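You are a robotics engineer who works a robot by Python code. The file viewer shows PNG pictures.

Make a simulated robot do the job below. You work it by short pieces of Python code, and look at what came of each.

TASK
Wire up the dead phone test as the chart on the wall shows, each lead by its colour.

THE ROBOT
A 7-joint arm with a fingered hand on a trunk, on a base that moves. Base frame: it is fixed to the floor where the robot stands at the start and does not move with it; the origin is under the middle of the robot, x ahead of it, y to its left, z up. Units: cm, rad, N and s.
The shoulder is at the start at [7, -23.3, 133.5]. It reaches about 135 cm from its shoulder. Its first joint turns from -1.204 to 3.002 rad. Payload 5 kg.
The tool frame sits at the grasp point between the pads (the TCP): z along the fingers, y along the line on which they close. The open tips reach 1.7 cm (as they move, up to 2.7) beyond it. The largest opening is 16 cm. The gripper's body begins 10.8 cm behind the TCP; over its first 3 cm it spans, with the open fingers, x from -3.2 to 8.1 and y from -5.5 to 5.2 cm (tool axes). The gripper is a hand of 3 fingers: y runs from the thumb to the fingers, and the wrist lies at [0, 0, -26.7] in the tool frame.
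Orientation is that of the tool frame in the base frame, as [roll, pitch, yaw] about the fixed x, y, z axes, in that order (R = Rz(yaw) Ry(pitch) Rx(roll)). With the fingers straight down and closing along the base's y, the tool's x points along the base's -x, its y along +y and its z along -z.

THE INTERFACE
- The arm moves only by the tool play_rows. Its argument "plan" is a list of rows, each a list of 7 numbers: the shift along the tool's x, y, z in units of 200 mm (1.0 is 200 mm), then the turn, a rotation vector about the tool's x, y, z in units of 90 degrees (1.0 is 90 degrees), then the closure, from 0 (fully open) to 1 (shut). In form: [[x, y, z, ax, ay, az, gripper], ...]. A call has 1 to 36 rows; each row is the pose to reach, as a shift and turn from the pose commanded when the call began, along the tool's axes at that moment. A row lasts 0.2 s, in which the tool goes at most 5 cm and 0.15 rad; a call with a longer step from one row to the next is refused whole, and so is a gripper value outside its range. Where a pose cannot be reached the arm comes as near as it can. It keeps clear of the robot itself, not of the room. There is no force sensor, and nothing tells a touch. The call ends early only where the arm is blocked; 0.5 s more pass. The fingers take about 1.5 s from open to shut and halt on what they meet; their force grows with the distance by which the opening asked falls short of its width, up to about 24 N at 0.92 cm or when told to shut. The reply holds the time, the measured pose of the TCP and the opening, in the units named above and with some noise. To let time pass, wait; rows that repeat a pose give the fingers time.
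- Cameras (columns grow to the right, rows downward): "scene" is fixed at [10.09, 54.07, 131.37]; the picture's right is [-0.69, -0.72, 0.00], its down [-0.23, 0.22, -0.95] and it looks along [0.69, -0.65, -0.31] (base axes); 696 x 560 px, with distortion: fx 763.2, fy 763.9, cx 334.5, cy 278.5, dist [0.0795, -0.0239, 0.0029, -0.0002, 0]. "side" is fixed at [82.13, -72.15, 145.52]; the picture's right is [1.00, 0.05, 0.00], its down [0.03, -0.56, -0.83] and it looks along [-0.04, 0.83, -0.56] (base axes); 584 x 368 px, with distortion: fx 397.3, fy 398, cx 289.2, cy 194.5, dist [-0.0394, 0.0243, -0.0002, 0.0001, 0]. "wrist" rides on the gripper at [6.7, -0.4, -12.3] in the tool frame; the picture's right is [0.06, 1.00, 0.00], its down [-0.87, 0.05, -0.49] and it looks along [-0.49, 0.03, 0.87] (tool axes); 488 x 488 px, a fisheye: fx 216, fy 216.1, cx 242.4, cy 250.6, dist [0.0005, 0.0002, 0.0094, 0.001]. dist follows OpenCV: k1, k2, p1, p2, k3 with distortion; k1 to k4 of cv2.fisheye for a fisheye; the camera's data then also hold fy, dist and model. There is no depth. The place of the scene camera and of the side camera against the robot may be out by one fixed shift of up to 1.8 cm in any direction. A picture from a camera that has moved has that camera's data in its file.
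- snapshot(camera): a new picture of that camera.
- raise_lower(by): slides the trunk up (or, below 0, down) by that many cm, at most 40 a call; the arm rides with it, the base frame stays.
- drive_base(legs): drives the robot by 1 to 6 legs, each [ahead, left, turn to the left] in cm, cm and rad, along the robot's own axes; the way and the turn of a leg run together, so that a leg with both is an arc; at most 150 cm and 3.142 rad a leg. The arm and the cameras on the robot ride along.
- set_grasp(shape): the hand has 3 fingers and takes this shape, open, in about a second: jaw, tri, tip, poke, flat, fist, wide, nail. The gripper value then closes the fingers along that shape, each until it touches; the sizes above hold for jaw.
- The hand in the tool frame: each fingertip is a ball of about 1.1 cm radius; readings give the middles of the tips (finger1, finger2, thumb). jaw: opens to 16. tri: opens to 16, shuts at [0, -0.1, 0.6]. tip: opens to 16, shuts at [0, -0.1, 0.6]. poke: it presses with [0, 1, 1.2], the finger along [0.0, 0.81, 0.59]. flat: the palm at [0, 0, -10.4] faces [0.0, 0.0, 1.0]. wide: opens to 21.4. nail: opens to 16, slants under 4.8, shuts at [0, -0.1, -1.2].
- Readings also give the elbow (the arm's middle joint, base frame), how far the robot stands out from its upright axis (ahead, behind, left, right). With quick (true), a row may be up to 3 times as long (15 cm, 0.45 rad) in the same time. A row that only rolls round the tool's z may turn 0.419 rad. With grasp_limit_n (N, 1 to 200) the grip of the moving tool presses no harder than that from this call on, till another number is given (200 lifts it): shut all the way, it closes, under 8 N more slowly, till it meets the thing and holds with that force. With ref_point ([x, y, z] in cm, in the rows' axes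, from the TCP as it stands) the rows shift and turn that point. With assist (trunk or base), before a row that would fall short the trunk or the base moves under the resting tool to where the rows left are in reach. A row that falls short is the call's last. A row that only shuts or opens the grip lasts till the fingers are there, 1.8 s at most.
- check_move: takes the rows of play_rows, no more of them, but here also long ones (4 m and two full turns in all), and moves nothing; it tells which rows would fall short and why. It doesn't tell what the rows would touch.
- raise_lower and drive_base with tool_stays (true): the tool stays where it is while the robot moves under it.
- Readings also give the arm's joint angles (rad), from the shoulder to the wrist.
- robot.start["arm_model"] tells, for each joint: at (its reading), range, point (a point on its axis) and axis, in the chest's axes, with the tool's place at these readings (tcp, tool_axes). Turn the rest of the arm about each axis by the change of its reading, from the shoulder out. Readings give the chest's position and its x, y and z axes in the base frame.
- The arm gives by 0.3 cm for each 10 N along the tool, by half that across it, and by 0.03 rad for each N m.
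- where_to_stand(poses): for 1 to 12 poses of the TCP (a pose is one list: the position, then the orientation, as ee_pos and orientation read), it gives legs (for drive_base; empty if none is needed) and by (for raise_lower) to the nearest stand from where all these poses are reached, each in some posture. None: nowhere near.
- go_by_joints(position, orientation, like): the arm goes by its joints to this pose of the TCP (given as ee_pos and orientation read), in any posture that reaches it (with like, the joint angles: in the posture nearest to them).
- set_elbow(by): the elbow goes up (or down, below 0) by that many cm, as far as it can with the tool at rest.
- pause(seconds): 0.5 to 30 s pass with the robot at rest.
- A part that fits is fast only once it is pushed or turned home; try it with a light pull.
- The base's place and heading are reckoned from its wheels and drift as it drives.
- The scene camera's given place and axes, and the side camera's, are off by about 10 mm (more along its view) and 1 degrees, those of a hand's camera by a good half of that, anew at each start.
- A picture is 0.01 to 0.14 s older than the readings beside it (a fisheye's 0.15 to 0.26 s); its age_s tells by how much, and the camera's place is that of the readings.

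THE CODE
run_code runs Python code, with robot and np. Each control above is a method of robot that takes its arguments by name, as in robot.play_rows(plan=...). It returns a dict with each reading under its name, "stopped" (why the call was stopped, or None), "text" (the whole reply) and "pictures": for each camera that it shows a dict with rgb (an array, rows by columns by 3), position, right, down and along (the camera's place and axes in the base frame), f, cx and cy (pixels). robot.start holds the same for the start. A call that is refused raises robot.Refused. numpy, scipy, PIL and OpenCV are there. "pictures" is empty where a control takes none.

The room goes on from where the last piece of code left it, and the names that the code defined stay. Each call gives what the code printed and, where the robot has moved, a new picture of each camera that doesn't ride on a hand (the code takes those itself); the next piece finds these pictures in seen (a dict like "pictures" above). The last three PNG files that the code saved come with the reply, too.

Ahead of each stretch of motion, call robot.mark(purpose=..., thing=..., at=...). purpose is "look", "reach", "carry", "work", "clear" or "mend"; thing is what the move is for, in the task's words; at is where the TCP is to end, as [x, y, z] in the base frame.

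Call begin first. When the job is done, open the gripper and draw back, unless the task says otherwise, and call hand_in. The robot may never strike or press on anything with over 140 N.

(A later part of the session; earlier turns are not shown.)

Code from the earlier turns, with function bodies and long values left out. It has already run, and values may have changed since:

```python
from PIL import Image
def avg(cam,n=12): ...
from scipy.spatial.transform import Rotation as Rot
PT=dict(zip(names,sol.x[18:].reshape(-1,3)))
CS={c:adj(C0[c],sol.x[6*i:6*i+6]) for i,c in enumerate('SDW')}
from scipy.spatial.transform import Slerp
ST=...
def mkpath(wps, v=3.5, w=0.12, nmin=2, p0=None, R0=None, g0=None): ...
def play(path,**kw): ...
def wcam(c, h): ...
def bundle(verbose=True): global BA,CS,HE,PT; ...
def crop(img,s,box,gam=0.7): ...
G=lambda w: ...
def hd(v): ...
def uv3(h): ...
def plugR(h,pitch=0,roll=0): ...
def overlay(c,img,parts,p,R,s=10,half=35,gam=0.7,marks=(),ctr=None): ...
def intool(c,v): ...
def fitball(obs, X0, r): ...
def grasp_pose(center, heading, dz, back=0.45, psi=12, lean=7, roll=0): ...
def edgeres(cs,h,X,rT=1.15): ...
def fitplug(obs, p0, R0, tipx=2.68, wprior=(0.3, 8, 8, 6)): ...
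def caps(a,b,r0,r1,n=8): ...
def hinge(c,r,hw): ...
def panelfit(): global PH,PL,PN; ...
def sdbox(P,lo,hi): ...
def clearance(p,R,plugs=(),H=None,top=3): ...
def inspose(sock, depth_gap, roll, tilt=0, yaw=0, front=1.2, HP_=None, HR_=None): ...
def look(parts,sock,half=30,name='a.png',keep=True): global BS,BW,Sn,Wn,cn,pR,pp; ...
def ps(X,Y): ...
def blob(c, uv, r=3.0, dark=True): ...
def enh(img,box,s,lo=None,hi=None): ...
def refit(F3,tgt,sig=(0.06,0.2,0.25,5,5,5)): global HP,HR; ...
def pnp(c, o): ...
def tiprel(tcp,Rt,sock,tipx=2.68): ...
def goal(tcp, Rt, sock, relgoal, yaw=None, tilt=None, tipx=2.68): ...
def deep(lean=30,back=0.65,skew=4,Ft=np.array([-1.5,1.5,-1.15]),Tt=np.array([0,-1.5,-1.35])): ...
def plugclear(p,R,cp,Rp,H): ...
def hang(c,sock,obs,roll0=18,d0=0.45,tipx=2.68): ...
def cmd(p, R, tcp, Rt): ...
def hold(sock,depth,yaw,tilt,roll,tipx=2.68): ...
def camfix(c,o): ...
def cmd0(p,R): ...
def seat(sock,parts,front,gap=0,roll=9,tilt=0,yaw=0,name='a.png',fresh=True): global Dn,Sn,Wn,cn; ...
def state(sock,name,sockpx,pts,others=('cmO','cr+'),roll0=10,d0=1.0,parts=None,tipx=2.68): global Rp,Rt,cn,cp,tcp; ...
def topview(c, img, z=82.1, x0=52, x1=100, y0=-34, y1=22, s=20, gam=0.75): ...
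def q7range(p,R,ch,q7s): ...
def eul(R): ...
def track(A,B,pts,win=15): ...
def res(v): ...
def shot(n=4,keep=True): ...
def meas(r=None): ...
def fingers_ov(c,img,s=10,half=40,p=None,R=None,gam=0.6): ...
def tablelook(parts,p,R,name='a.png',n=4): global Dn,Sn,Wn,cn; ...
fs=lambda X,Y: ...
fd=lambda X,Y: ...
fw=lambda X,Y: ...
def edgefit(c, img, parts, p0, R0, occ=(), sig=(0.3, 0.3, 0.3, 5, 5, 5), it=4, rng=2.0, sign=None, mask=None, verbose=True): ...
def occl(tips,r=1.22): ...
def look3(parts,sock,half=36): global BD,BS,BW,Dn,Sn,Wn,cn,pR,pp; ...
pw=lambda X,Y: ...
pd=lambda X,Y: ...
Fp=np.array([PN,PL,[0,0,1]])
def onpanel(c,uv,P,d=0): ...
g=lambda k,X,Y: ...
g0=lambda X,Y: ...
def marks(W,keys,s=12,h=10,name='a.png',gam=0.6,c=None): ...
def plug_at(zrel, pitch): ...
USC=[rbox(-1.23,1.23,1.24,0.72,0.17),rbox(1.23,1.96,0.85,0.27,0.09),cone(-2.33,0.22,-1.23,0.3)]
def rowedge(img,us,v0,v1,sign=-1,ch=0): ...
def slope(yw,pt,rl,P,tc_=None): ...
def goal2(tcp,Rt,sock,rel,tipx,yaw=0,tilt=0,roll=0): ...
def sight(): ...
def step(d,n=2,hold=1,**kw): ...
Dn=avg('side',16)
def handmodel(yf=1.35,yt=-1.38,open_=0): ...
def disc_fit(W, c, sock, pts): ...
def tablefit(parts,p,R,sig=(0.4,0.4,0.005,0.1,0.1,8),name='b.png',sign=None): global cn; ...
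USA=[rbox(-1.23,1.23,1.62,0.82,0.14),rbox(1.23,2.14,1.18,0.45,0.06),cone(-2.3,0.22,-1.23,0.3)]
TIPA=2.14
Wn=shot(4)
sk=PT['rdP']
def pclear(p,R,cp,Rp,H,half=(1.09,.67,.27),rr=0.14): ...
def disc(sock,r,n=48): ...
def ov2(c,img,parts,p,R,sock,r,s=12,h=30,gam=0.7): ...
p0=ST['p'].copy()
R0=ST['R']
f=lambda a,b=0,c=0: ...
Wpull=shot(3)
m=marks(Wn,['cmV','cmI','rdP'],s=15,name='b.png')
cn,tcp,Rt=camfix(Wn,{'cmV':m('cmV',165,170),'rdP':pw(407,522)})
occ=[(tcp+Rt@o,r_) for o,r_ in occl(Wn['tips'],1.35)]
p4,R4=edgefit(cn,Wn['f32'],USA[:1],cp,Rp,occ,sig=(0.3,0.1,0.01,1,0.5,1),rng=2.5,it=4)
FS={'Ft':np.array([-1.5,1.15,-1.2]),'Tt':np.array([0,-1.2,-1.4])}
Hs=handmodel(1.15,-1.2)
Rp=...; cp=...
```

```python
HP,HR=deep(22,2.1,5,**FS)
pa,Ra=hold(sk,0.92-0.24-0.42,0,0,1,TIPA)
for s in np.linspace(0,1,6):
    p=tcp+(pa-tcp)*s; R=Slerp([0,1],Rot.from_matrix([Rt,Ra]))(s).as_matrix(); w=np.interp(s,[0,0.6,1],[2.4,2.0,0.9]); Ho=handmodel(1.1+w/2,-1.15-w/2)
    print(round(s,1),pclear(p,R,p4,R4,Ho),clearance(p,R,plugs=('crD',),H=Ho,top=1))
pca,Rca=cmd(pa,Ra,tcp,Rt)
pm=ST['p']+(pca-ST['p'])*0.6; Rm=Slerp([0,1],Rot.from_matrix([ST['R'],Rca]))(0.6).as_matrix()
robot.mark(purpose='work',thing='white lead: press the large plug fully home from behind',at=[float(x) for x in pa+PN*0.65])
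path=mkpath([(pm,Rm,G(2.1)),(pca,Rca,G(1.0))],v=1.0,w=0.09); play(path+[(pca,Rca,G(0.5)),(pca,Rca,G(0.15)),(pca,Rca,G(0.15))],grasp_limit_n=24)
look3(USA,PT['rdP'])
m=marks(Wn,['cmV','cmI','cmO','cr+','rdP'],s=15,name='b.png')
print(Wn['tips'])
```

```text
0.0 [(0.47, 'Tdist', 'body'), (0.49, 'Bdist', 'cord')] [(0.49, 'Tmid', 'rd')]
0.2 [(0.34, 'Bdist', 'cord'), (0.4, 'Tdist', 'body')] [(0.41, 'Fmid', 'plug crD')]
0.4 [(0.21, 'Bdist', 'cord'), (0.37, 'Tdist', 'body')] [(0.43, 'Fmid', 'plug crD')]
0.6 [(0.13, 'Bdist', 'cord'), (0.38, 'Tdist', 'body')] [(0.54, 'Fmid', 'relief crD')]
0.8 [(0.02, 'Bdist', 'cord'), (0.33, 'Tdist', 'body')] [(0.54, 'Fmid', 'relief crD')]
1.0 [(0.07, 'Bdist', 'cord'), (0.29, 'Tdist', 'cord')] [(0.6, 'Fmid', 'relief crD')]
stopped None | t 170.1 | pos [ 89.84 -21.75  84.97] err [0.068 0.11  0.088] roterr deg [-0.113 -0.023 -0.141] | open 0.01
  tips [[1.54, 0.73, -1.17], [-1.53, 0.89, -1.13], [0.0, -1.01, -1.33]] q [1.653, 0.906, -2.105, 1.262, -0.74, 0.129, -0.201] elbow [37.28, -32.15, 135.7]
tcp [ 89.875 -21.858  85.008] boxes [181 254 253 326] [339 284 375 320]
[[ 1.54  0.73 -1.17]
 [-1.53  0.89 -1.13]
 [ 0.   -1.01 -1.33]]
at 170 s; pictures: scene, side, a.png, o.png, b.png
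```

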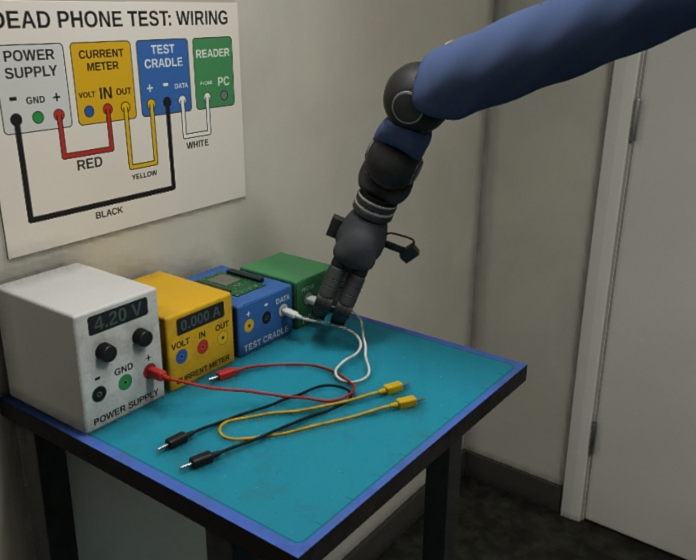

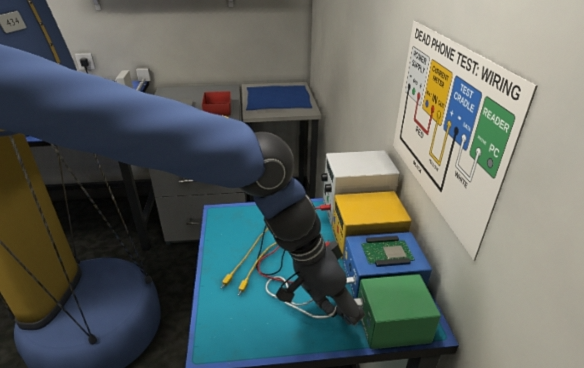

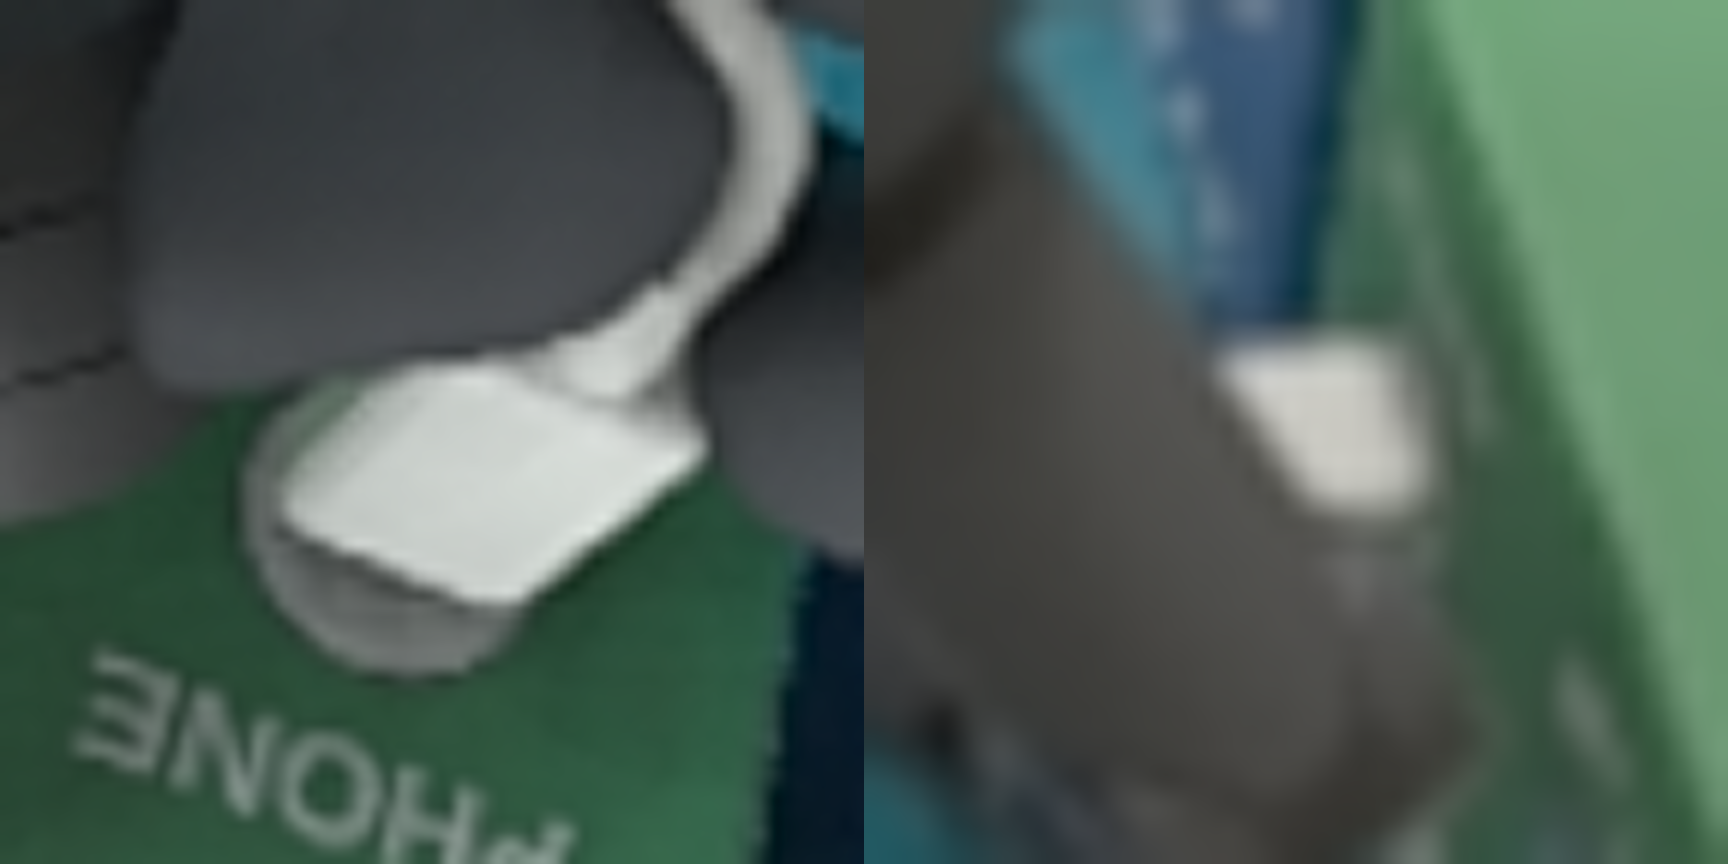

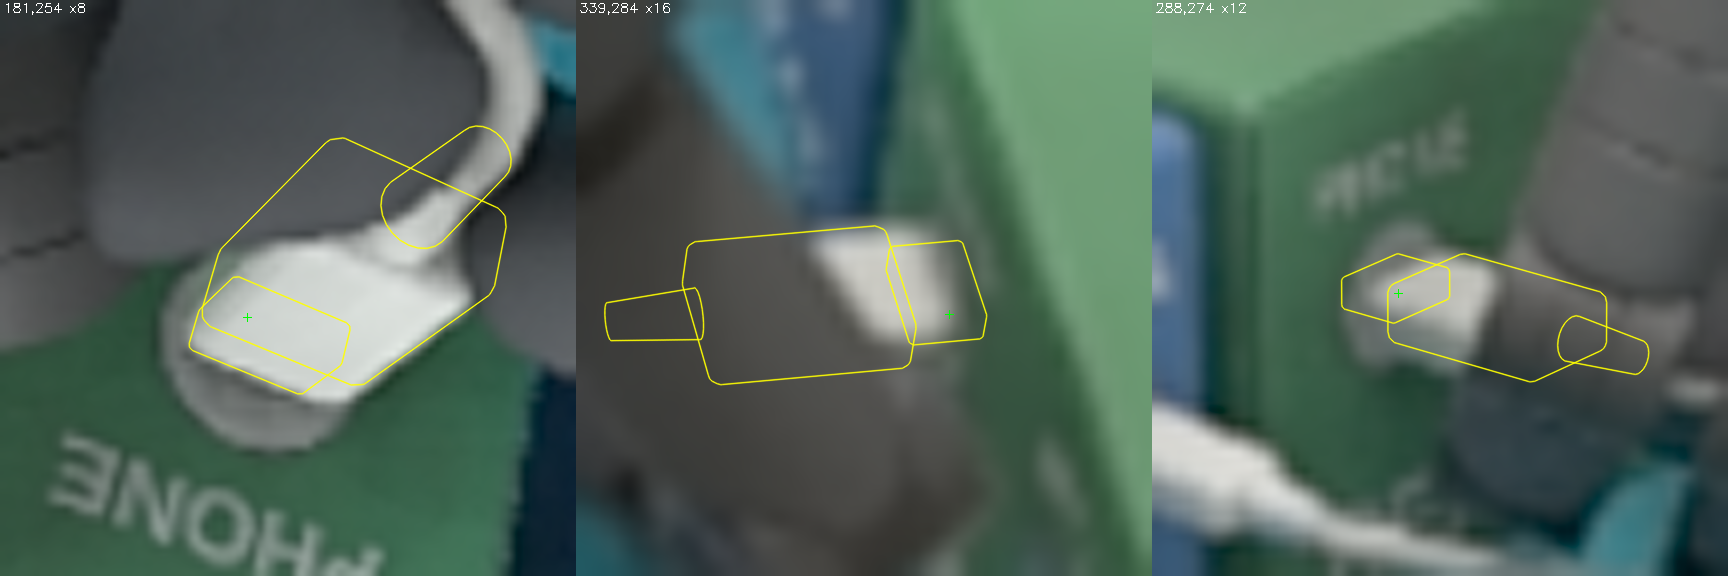

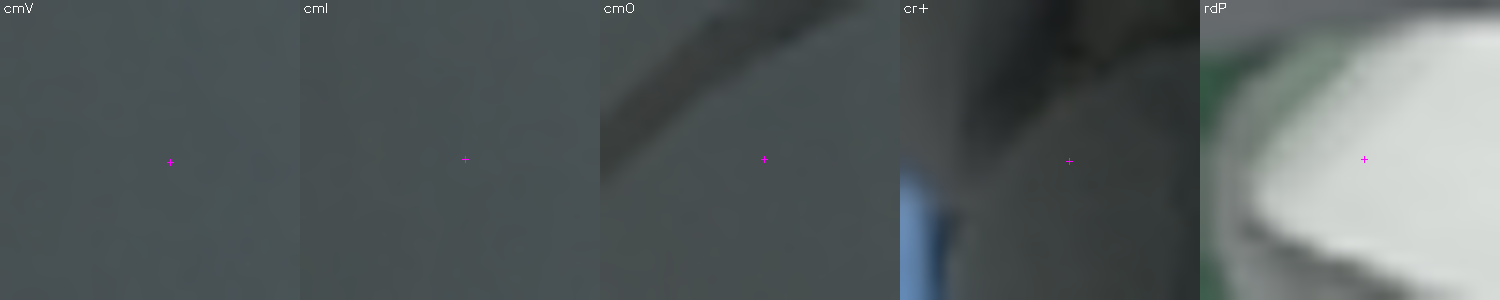

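```python
W0=Wn; D0=Dn
step([1.35,0.0,0.0],n=6,hold=2,g=G(0.2))
look3(USA,PT['rdP'])
Image.fromarray(np.vstack([np.hstack([crop(W0['f32'],10,BW,0.7),crop(Wn['f32'],10,BW,0.7)]),np.hstack([crop(D0['f32'],20,BD,0.7),crop(Dn['f32'],20,BD,0.7)])])).save('b.png')
print(Wn['tips'])
```

```text
stopped None | t 171.9 | pos [ 90.26 -22.01  84.89] err [-0.846 -0.355  0.008] roterr deg [-0.053 -0.269  0.276] | open 0.01
  tips [[1.45, 0.45, -1.4], [-1.47, 1.14, -1.32], [0.0, -0.58, -1.59]] q [1.644, 0.894, -2.101, 1.236, -0.737, 0.141, -0.213] elbow [37.87, -31.65, 135.51]
tcp [ 90.41  -22.171  84.868] boxes [185 254 257 326] [340 285 376 321]
[[ 1.45  0.45 -1.4 ]
 [-1.47  1.14 -1.32]
 [ 0.   -0.58 -1.59]]
at 172 s; pictures: scene, side, a.png, o.png, b.png
```

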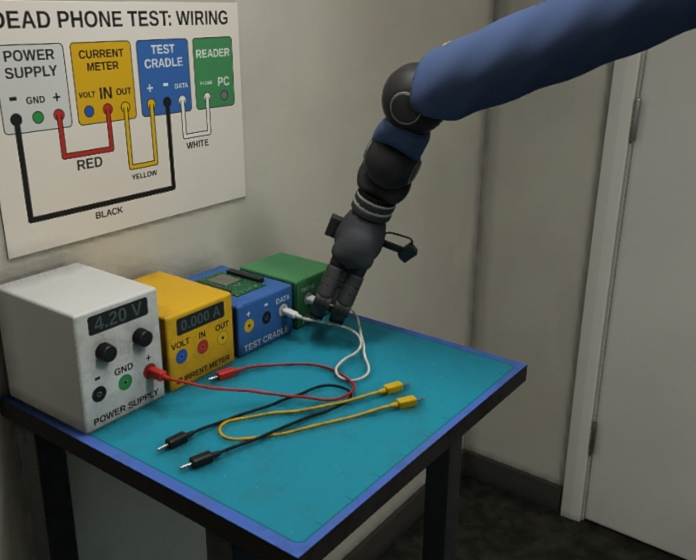

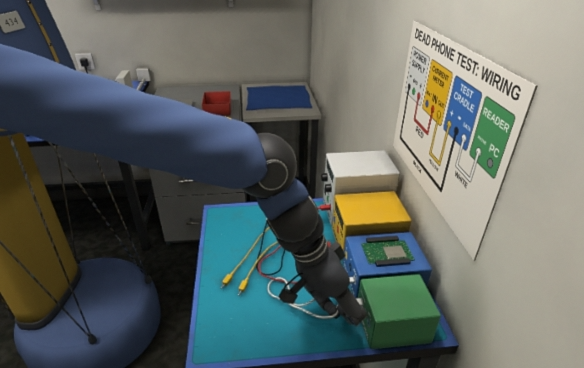

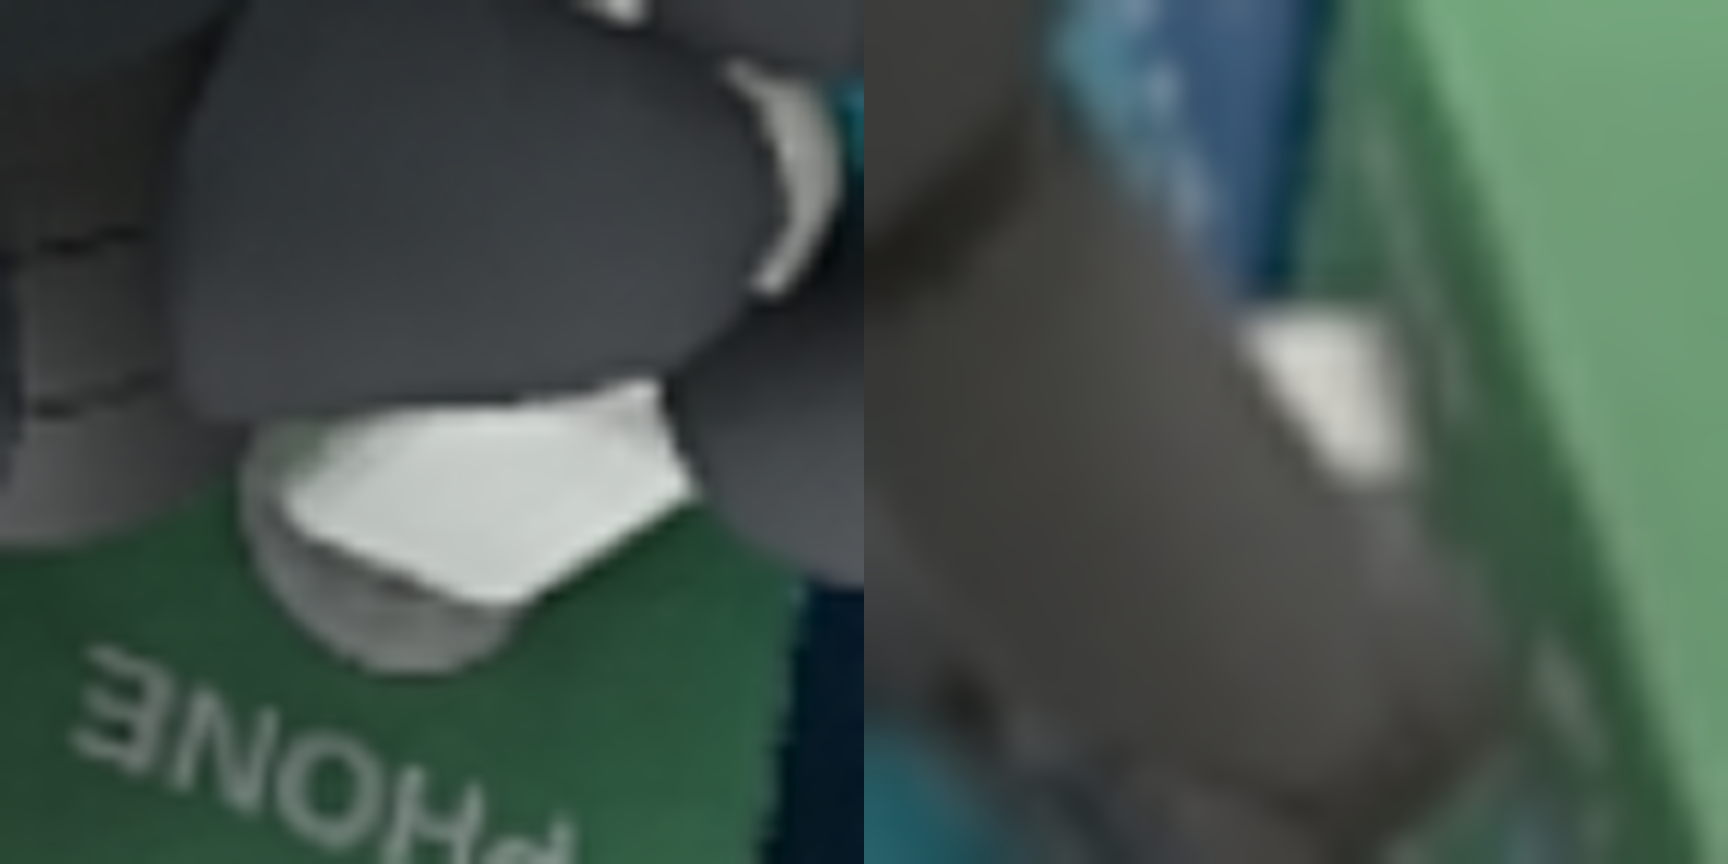

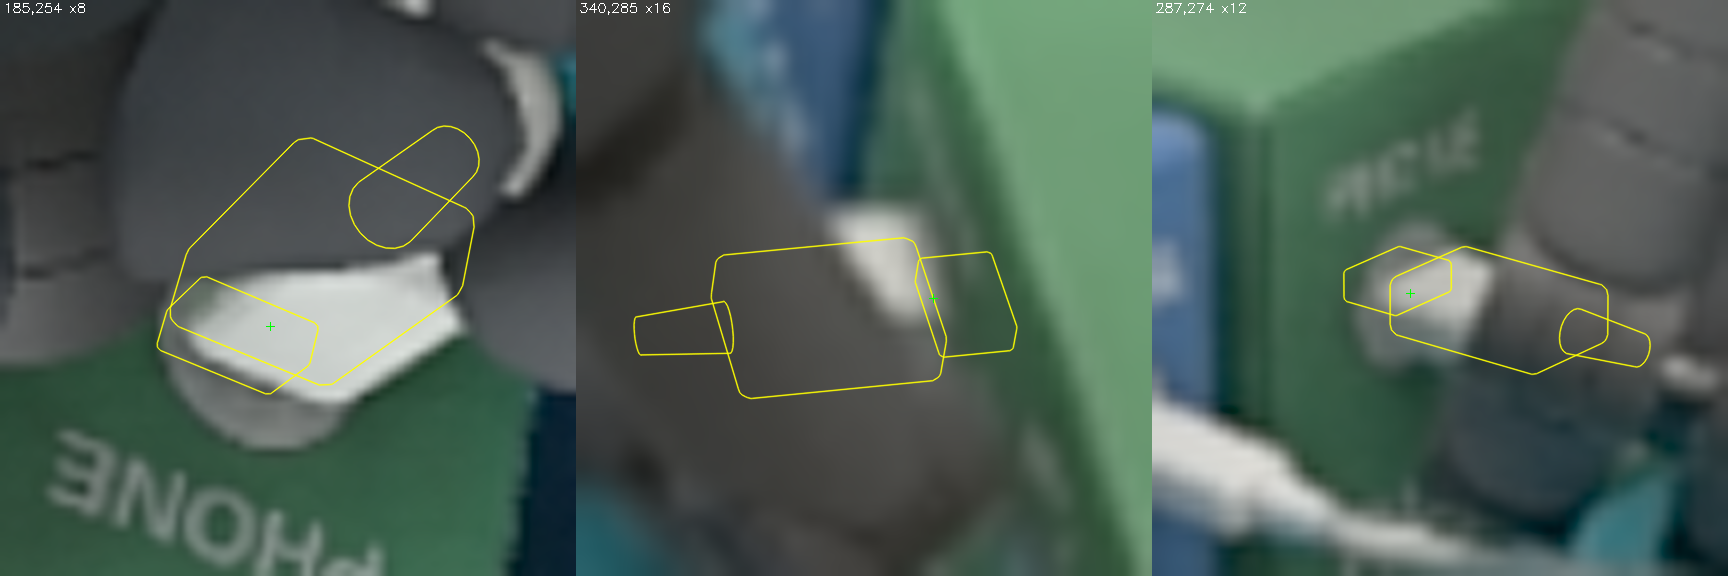

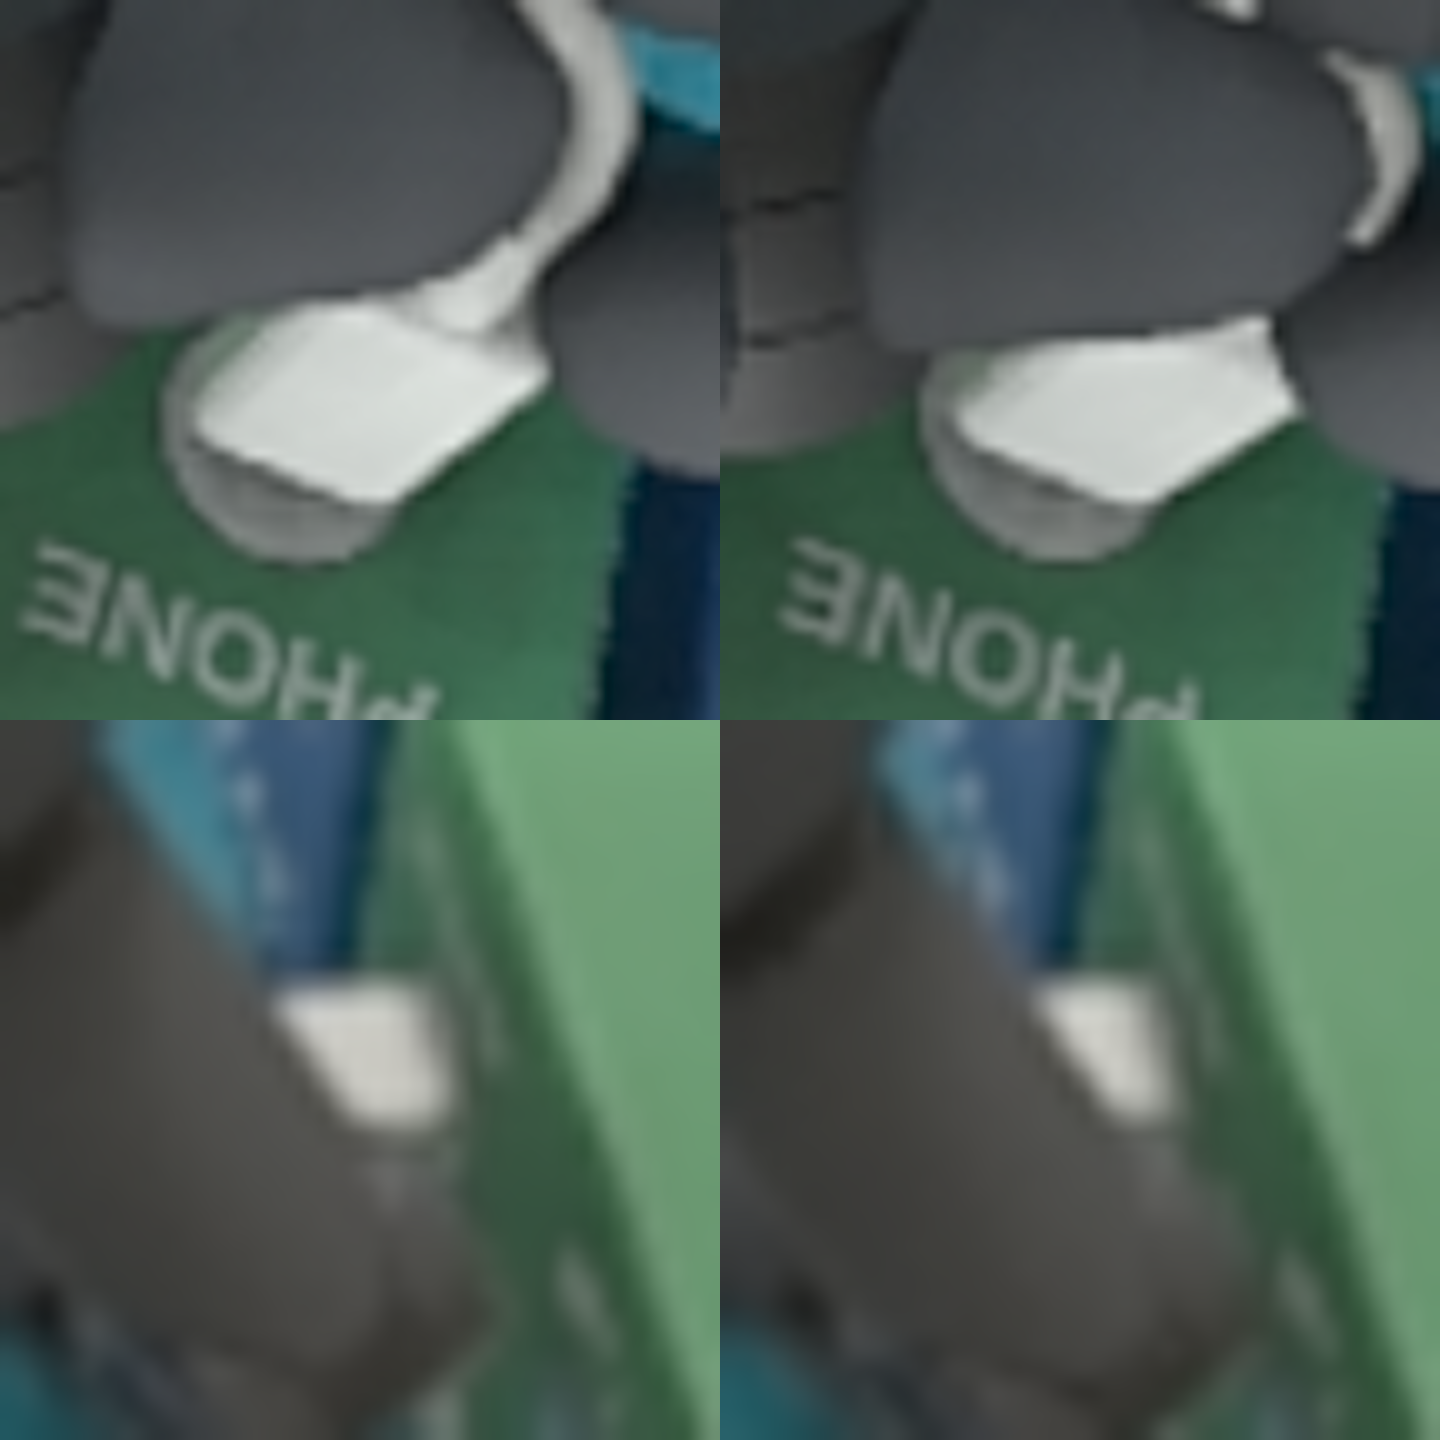

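```python
W1=Wn; D1=Dn
step([0.1,-0.4,-0.05],n=3,hold=2)
look3(USA,PT['rdP'])
Image.fromarray(np.vstack([np.hstack([crop(w['f32'],8,BW,0.7) for w in(W0,W1,Wn)]),np.hstack([crop(d['f32'],16,BD,0.7) for d in(D0,D1,Dn)])])).save('b.png')
print(Wn['tips'])
```

```text
stopped None | t 173.0 | pos [ 90.37 -22.13  84.82] err [-0.895 -0.095 -0.012] roterr deg [ 0.009 -0.514  0.578] | open 0.01
  tips [[1.45, 0.45, -1.4], [-1.45, 1.18, -1.32], [-0.03, -0.36, -1.57]] q [1.642, 0.892, -2.101, 1.227, -0.733, 0.148, -0.222] elbow [37.83, -31.72, 135.35]
tcp [ 90.51  -22.266  84.885] boxes [185 254 257 326] [340 285 376 321]
[[ 1.45  0.45 -1.4 ]
 [-1.45  1.18 -1.32]
 [-0.03 -0.36 -1.57]]
at 173 s; pictures: scene, side, a.png, o.png, b.png
```

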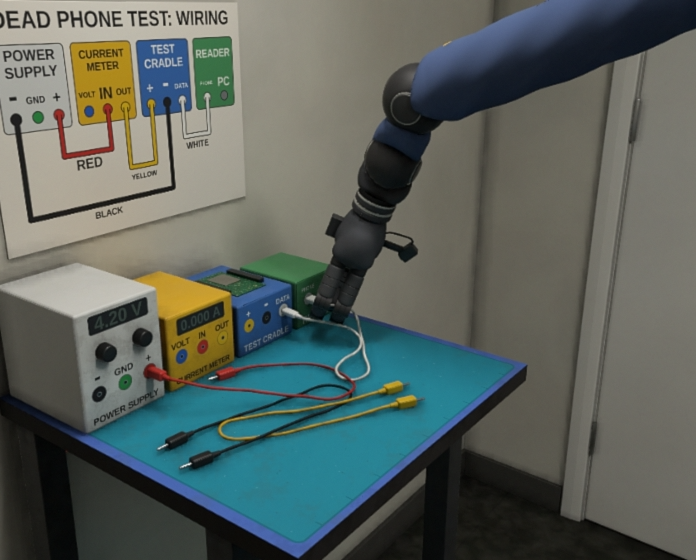

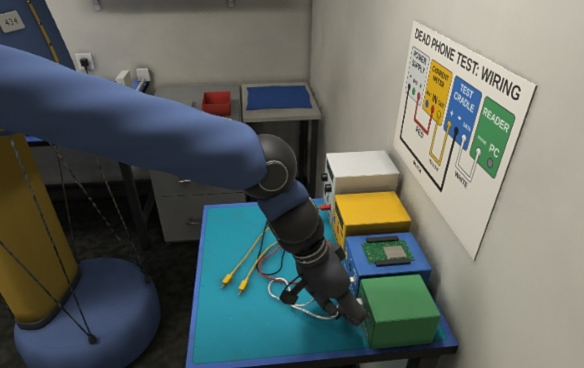

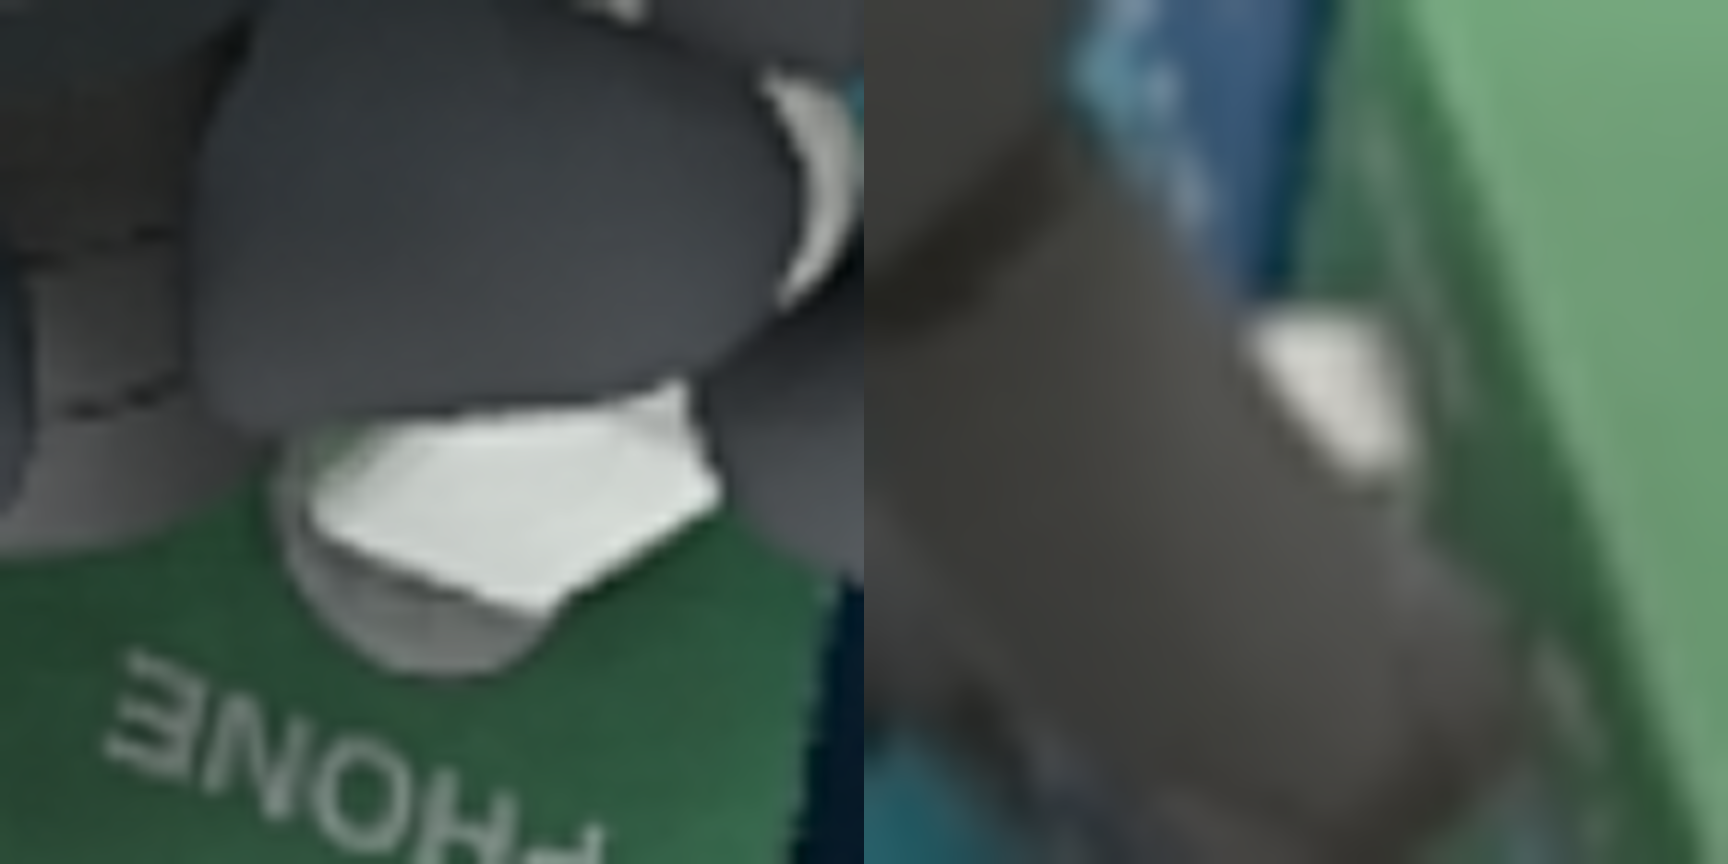

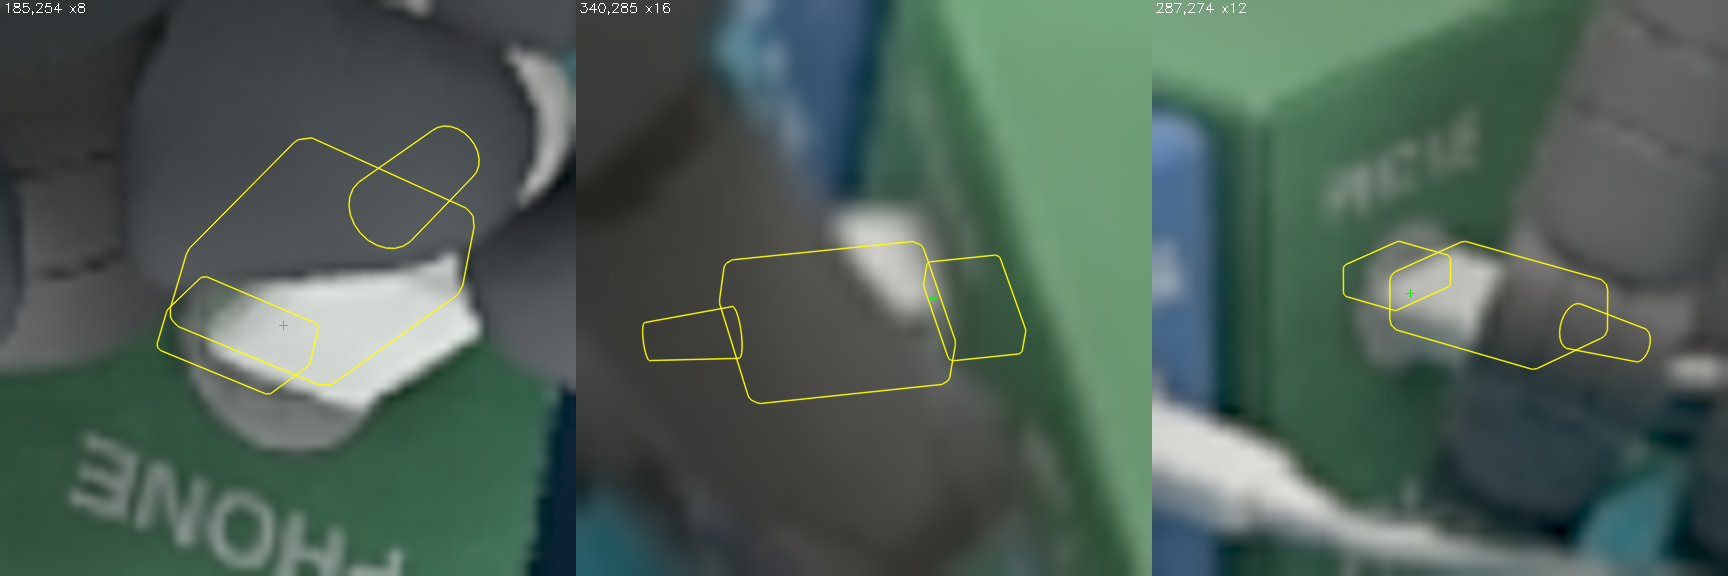

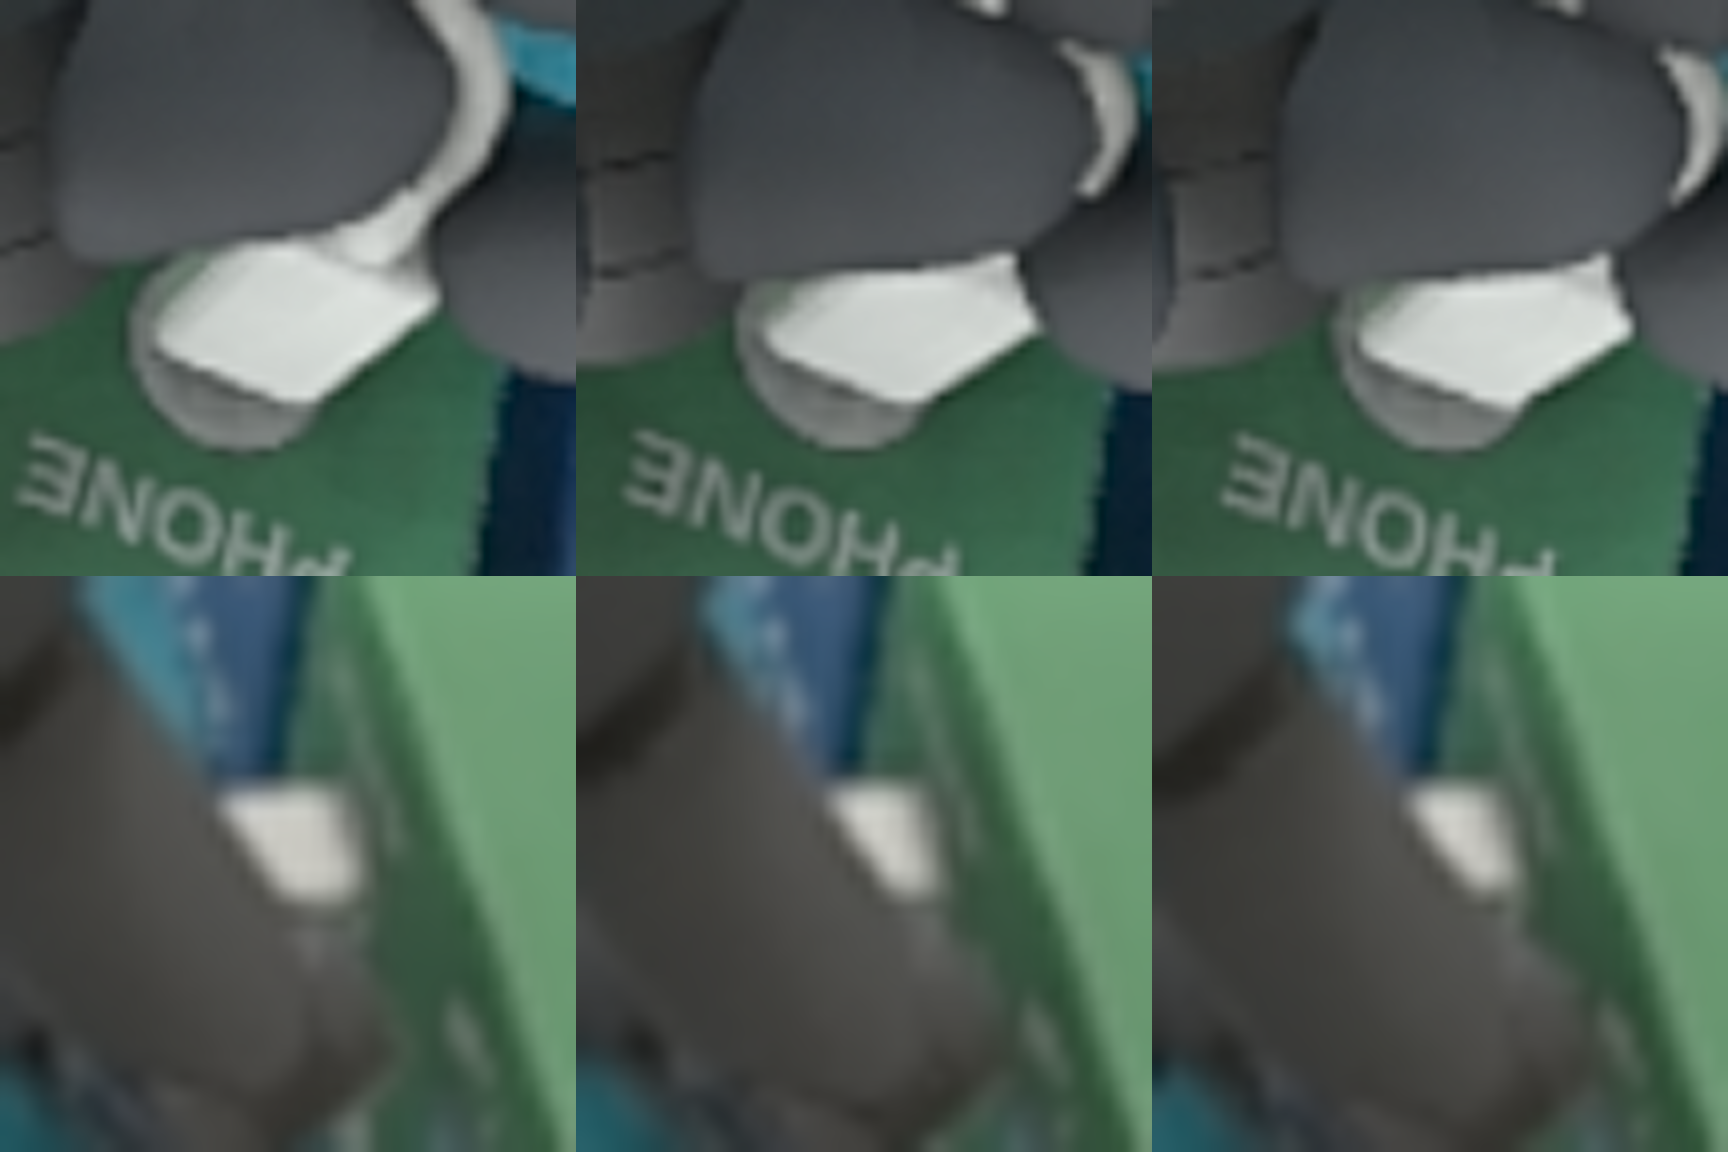

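```python
p0=ST['p'].copy(); R0=ST['R']; f=lambda a,b=0,c=0:p0+Fp.T@np.array([a,b,c])
robot.mark(purpose='clear',thing='white lead',at=[float(x) for x in f(-3.2,0.8,6.5)])
path=[(f(-0.4,0.1),R0,G(0.3)),(f(-0.85,0.25),R0,G(0.9)),(f(-1.1,0.3),R0,G(1.9)),(f(-1.2,0.3),R0,G(2.7))]
path+=mkpath([(f(-1.7,0.4,2.2),R0,G(2.9)),(f(-3.2,0.8,6.5),R0,G(2.9))],v=1.8,p0=path[-1][0],R0=R0,g0=G(2.7))
play(path)
Wn=shot(4); Sn=avg('scene',6); Dn=avg('side',16); cn=wcam(Wn,HE)
Rp=plugR(PH,0,0)
Image.fromarray(np.vstack([np.hstack([overlay(CS['D'],Dn['f32'],USA,sk-PN*1.23,Rp,24,14,gam=0.7),overlay(CS['D'],Dn['f32'],USC,PT['crD']-PN*USC[0][:,0].max(),Rp,24,14,gam=0.7)]),
 np.hstack([overlay(CS['D'],Dn['f32'],[],sk-PN*1.23,Rp,24,14,gam=0.7),overlay(CS['D'],Dn['f32'],[],PT['crD']-PN*USC[0][:,0].max(),Rp,24,14,gam=0.7)])])).save('a.png')
Image.fromarray(crop(Wn['f32'],6,[130,150,400,350],0.7)).save('b.png')
Image.fromarray(topview(CS['S'],Sn['f32'])).save('c.png')
```

```text
stopped None | t 175.9 | pos [ 87.95 -21.78  91.48] err [-0.031 -0.051  0.148] roterr deg [-0.084 -0.146 -0.162] | open 2.8
  tips [[1.52, 2.56, -1.08], [-1.5, 2.48, -1.15], [-0.04, -2.67, -1.27]] q [1.752, 0.963, -2.094, 1.363, -0.827, 0.113, -0.188] elbow [34.63, -34.3, 138.93]
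at 176 s; pictures: scene, side, a.png, b.png, c.png
```

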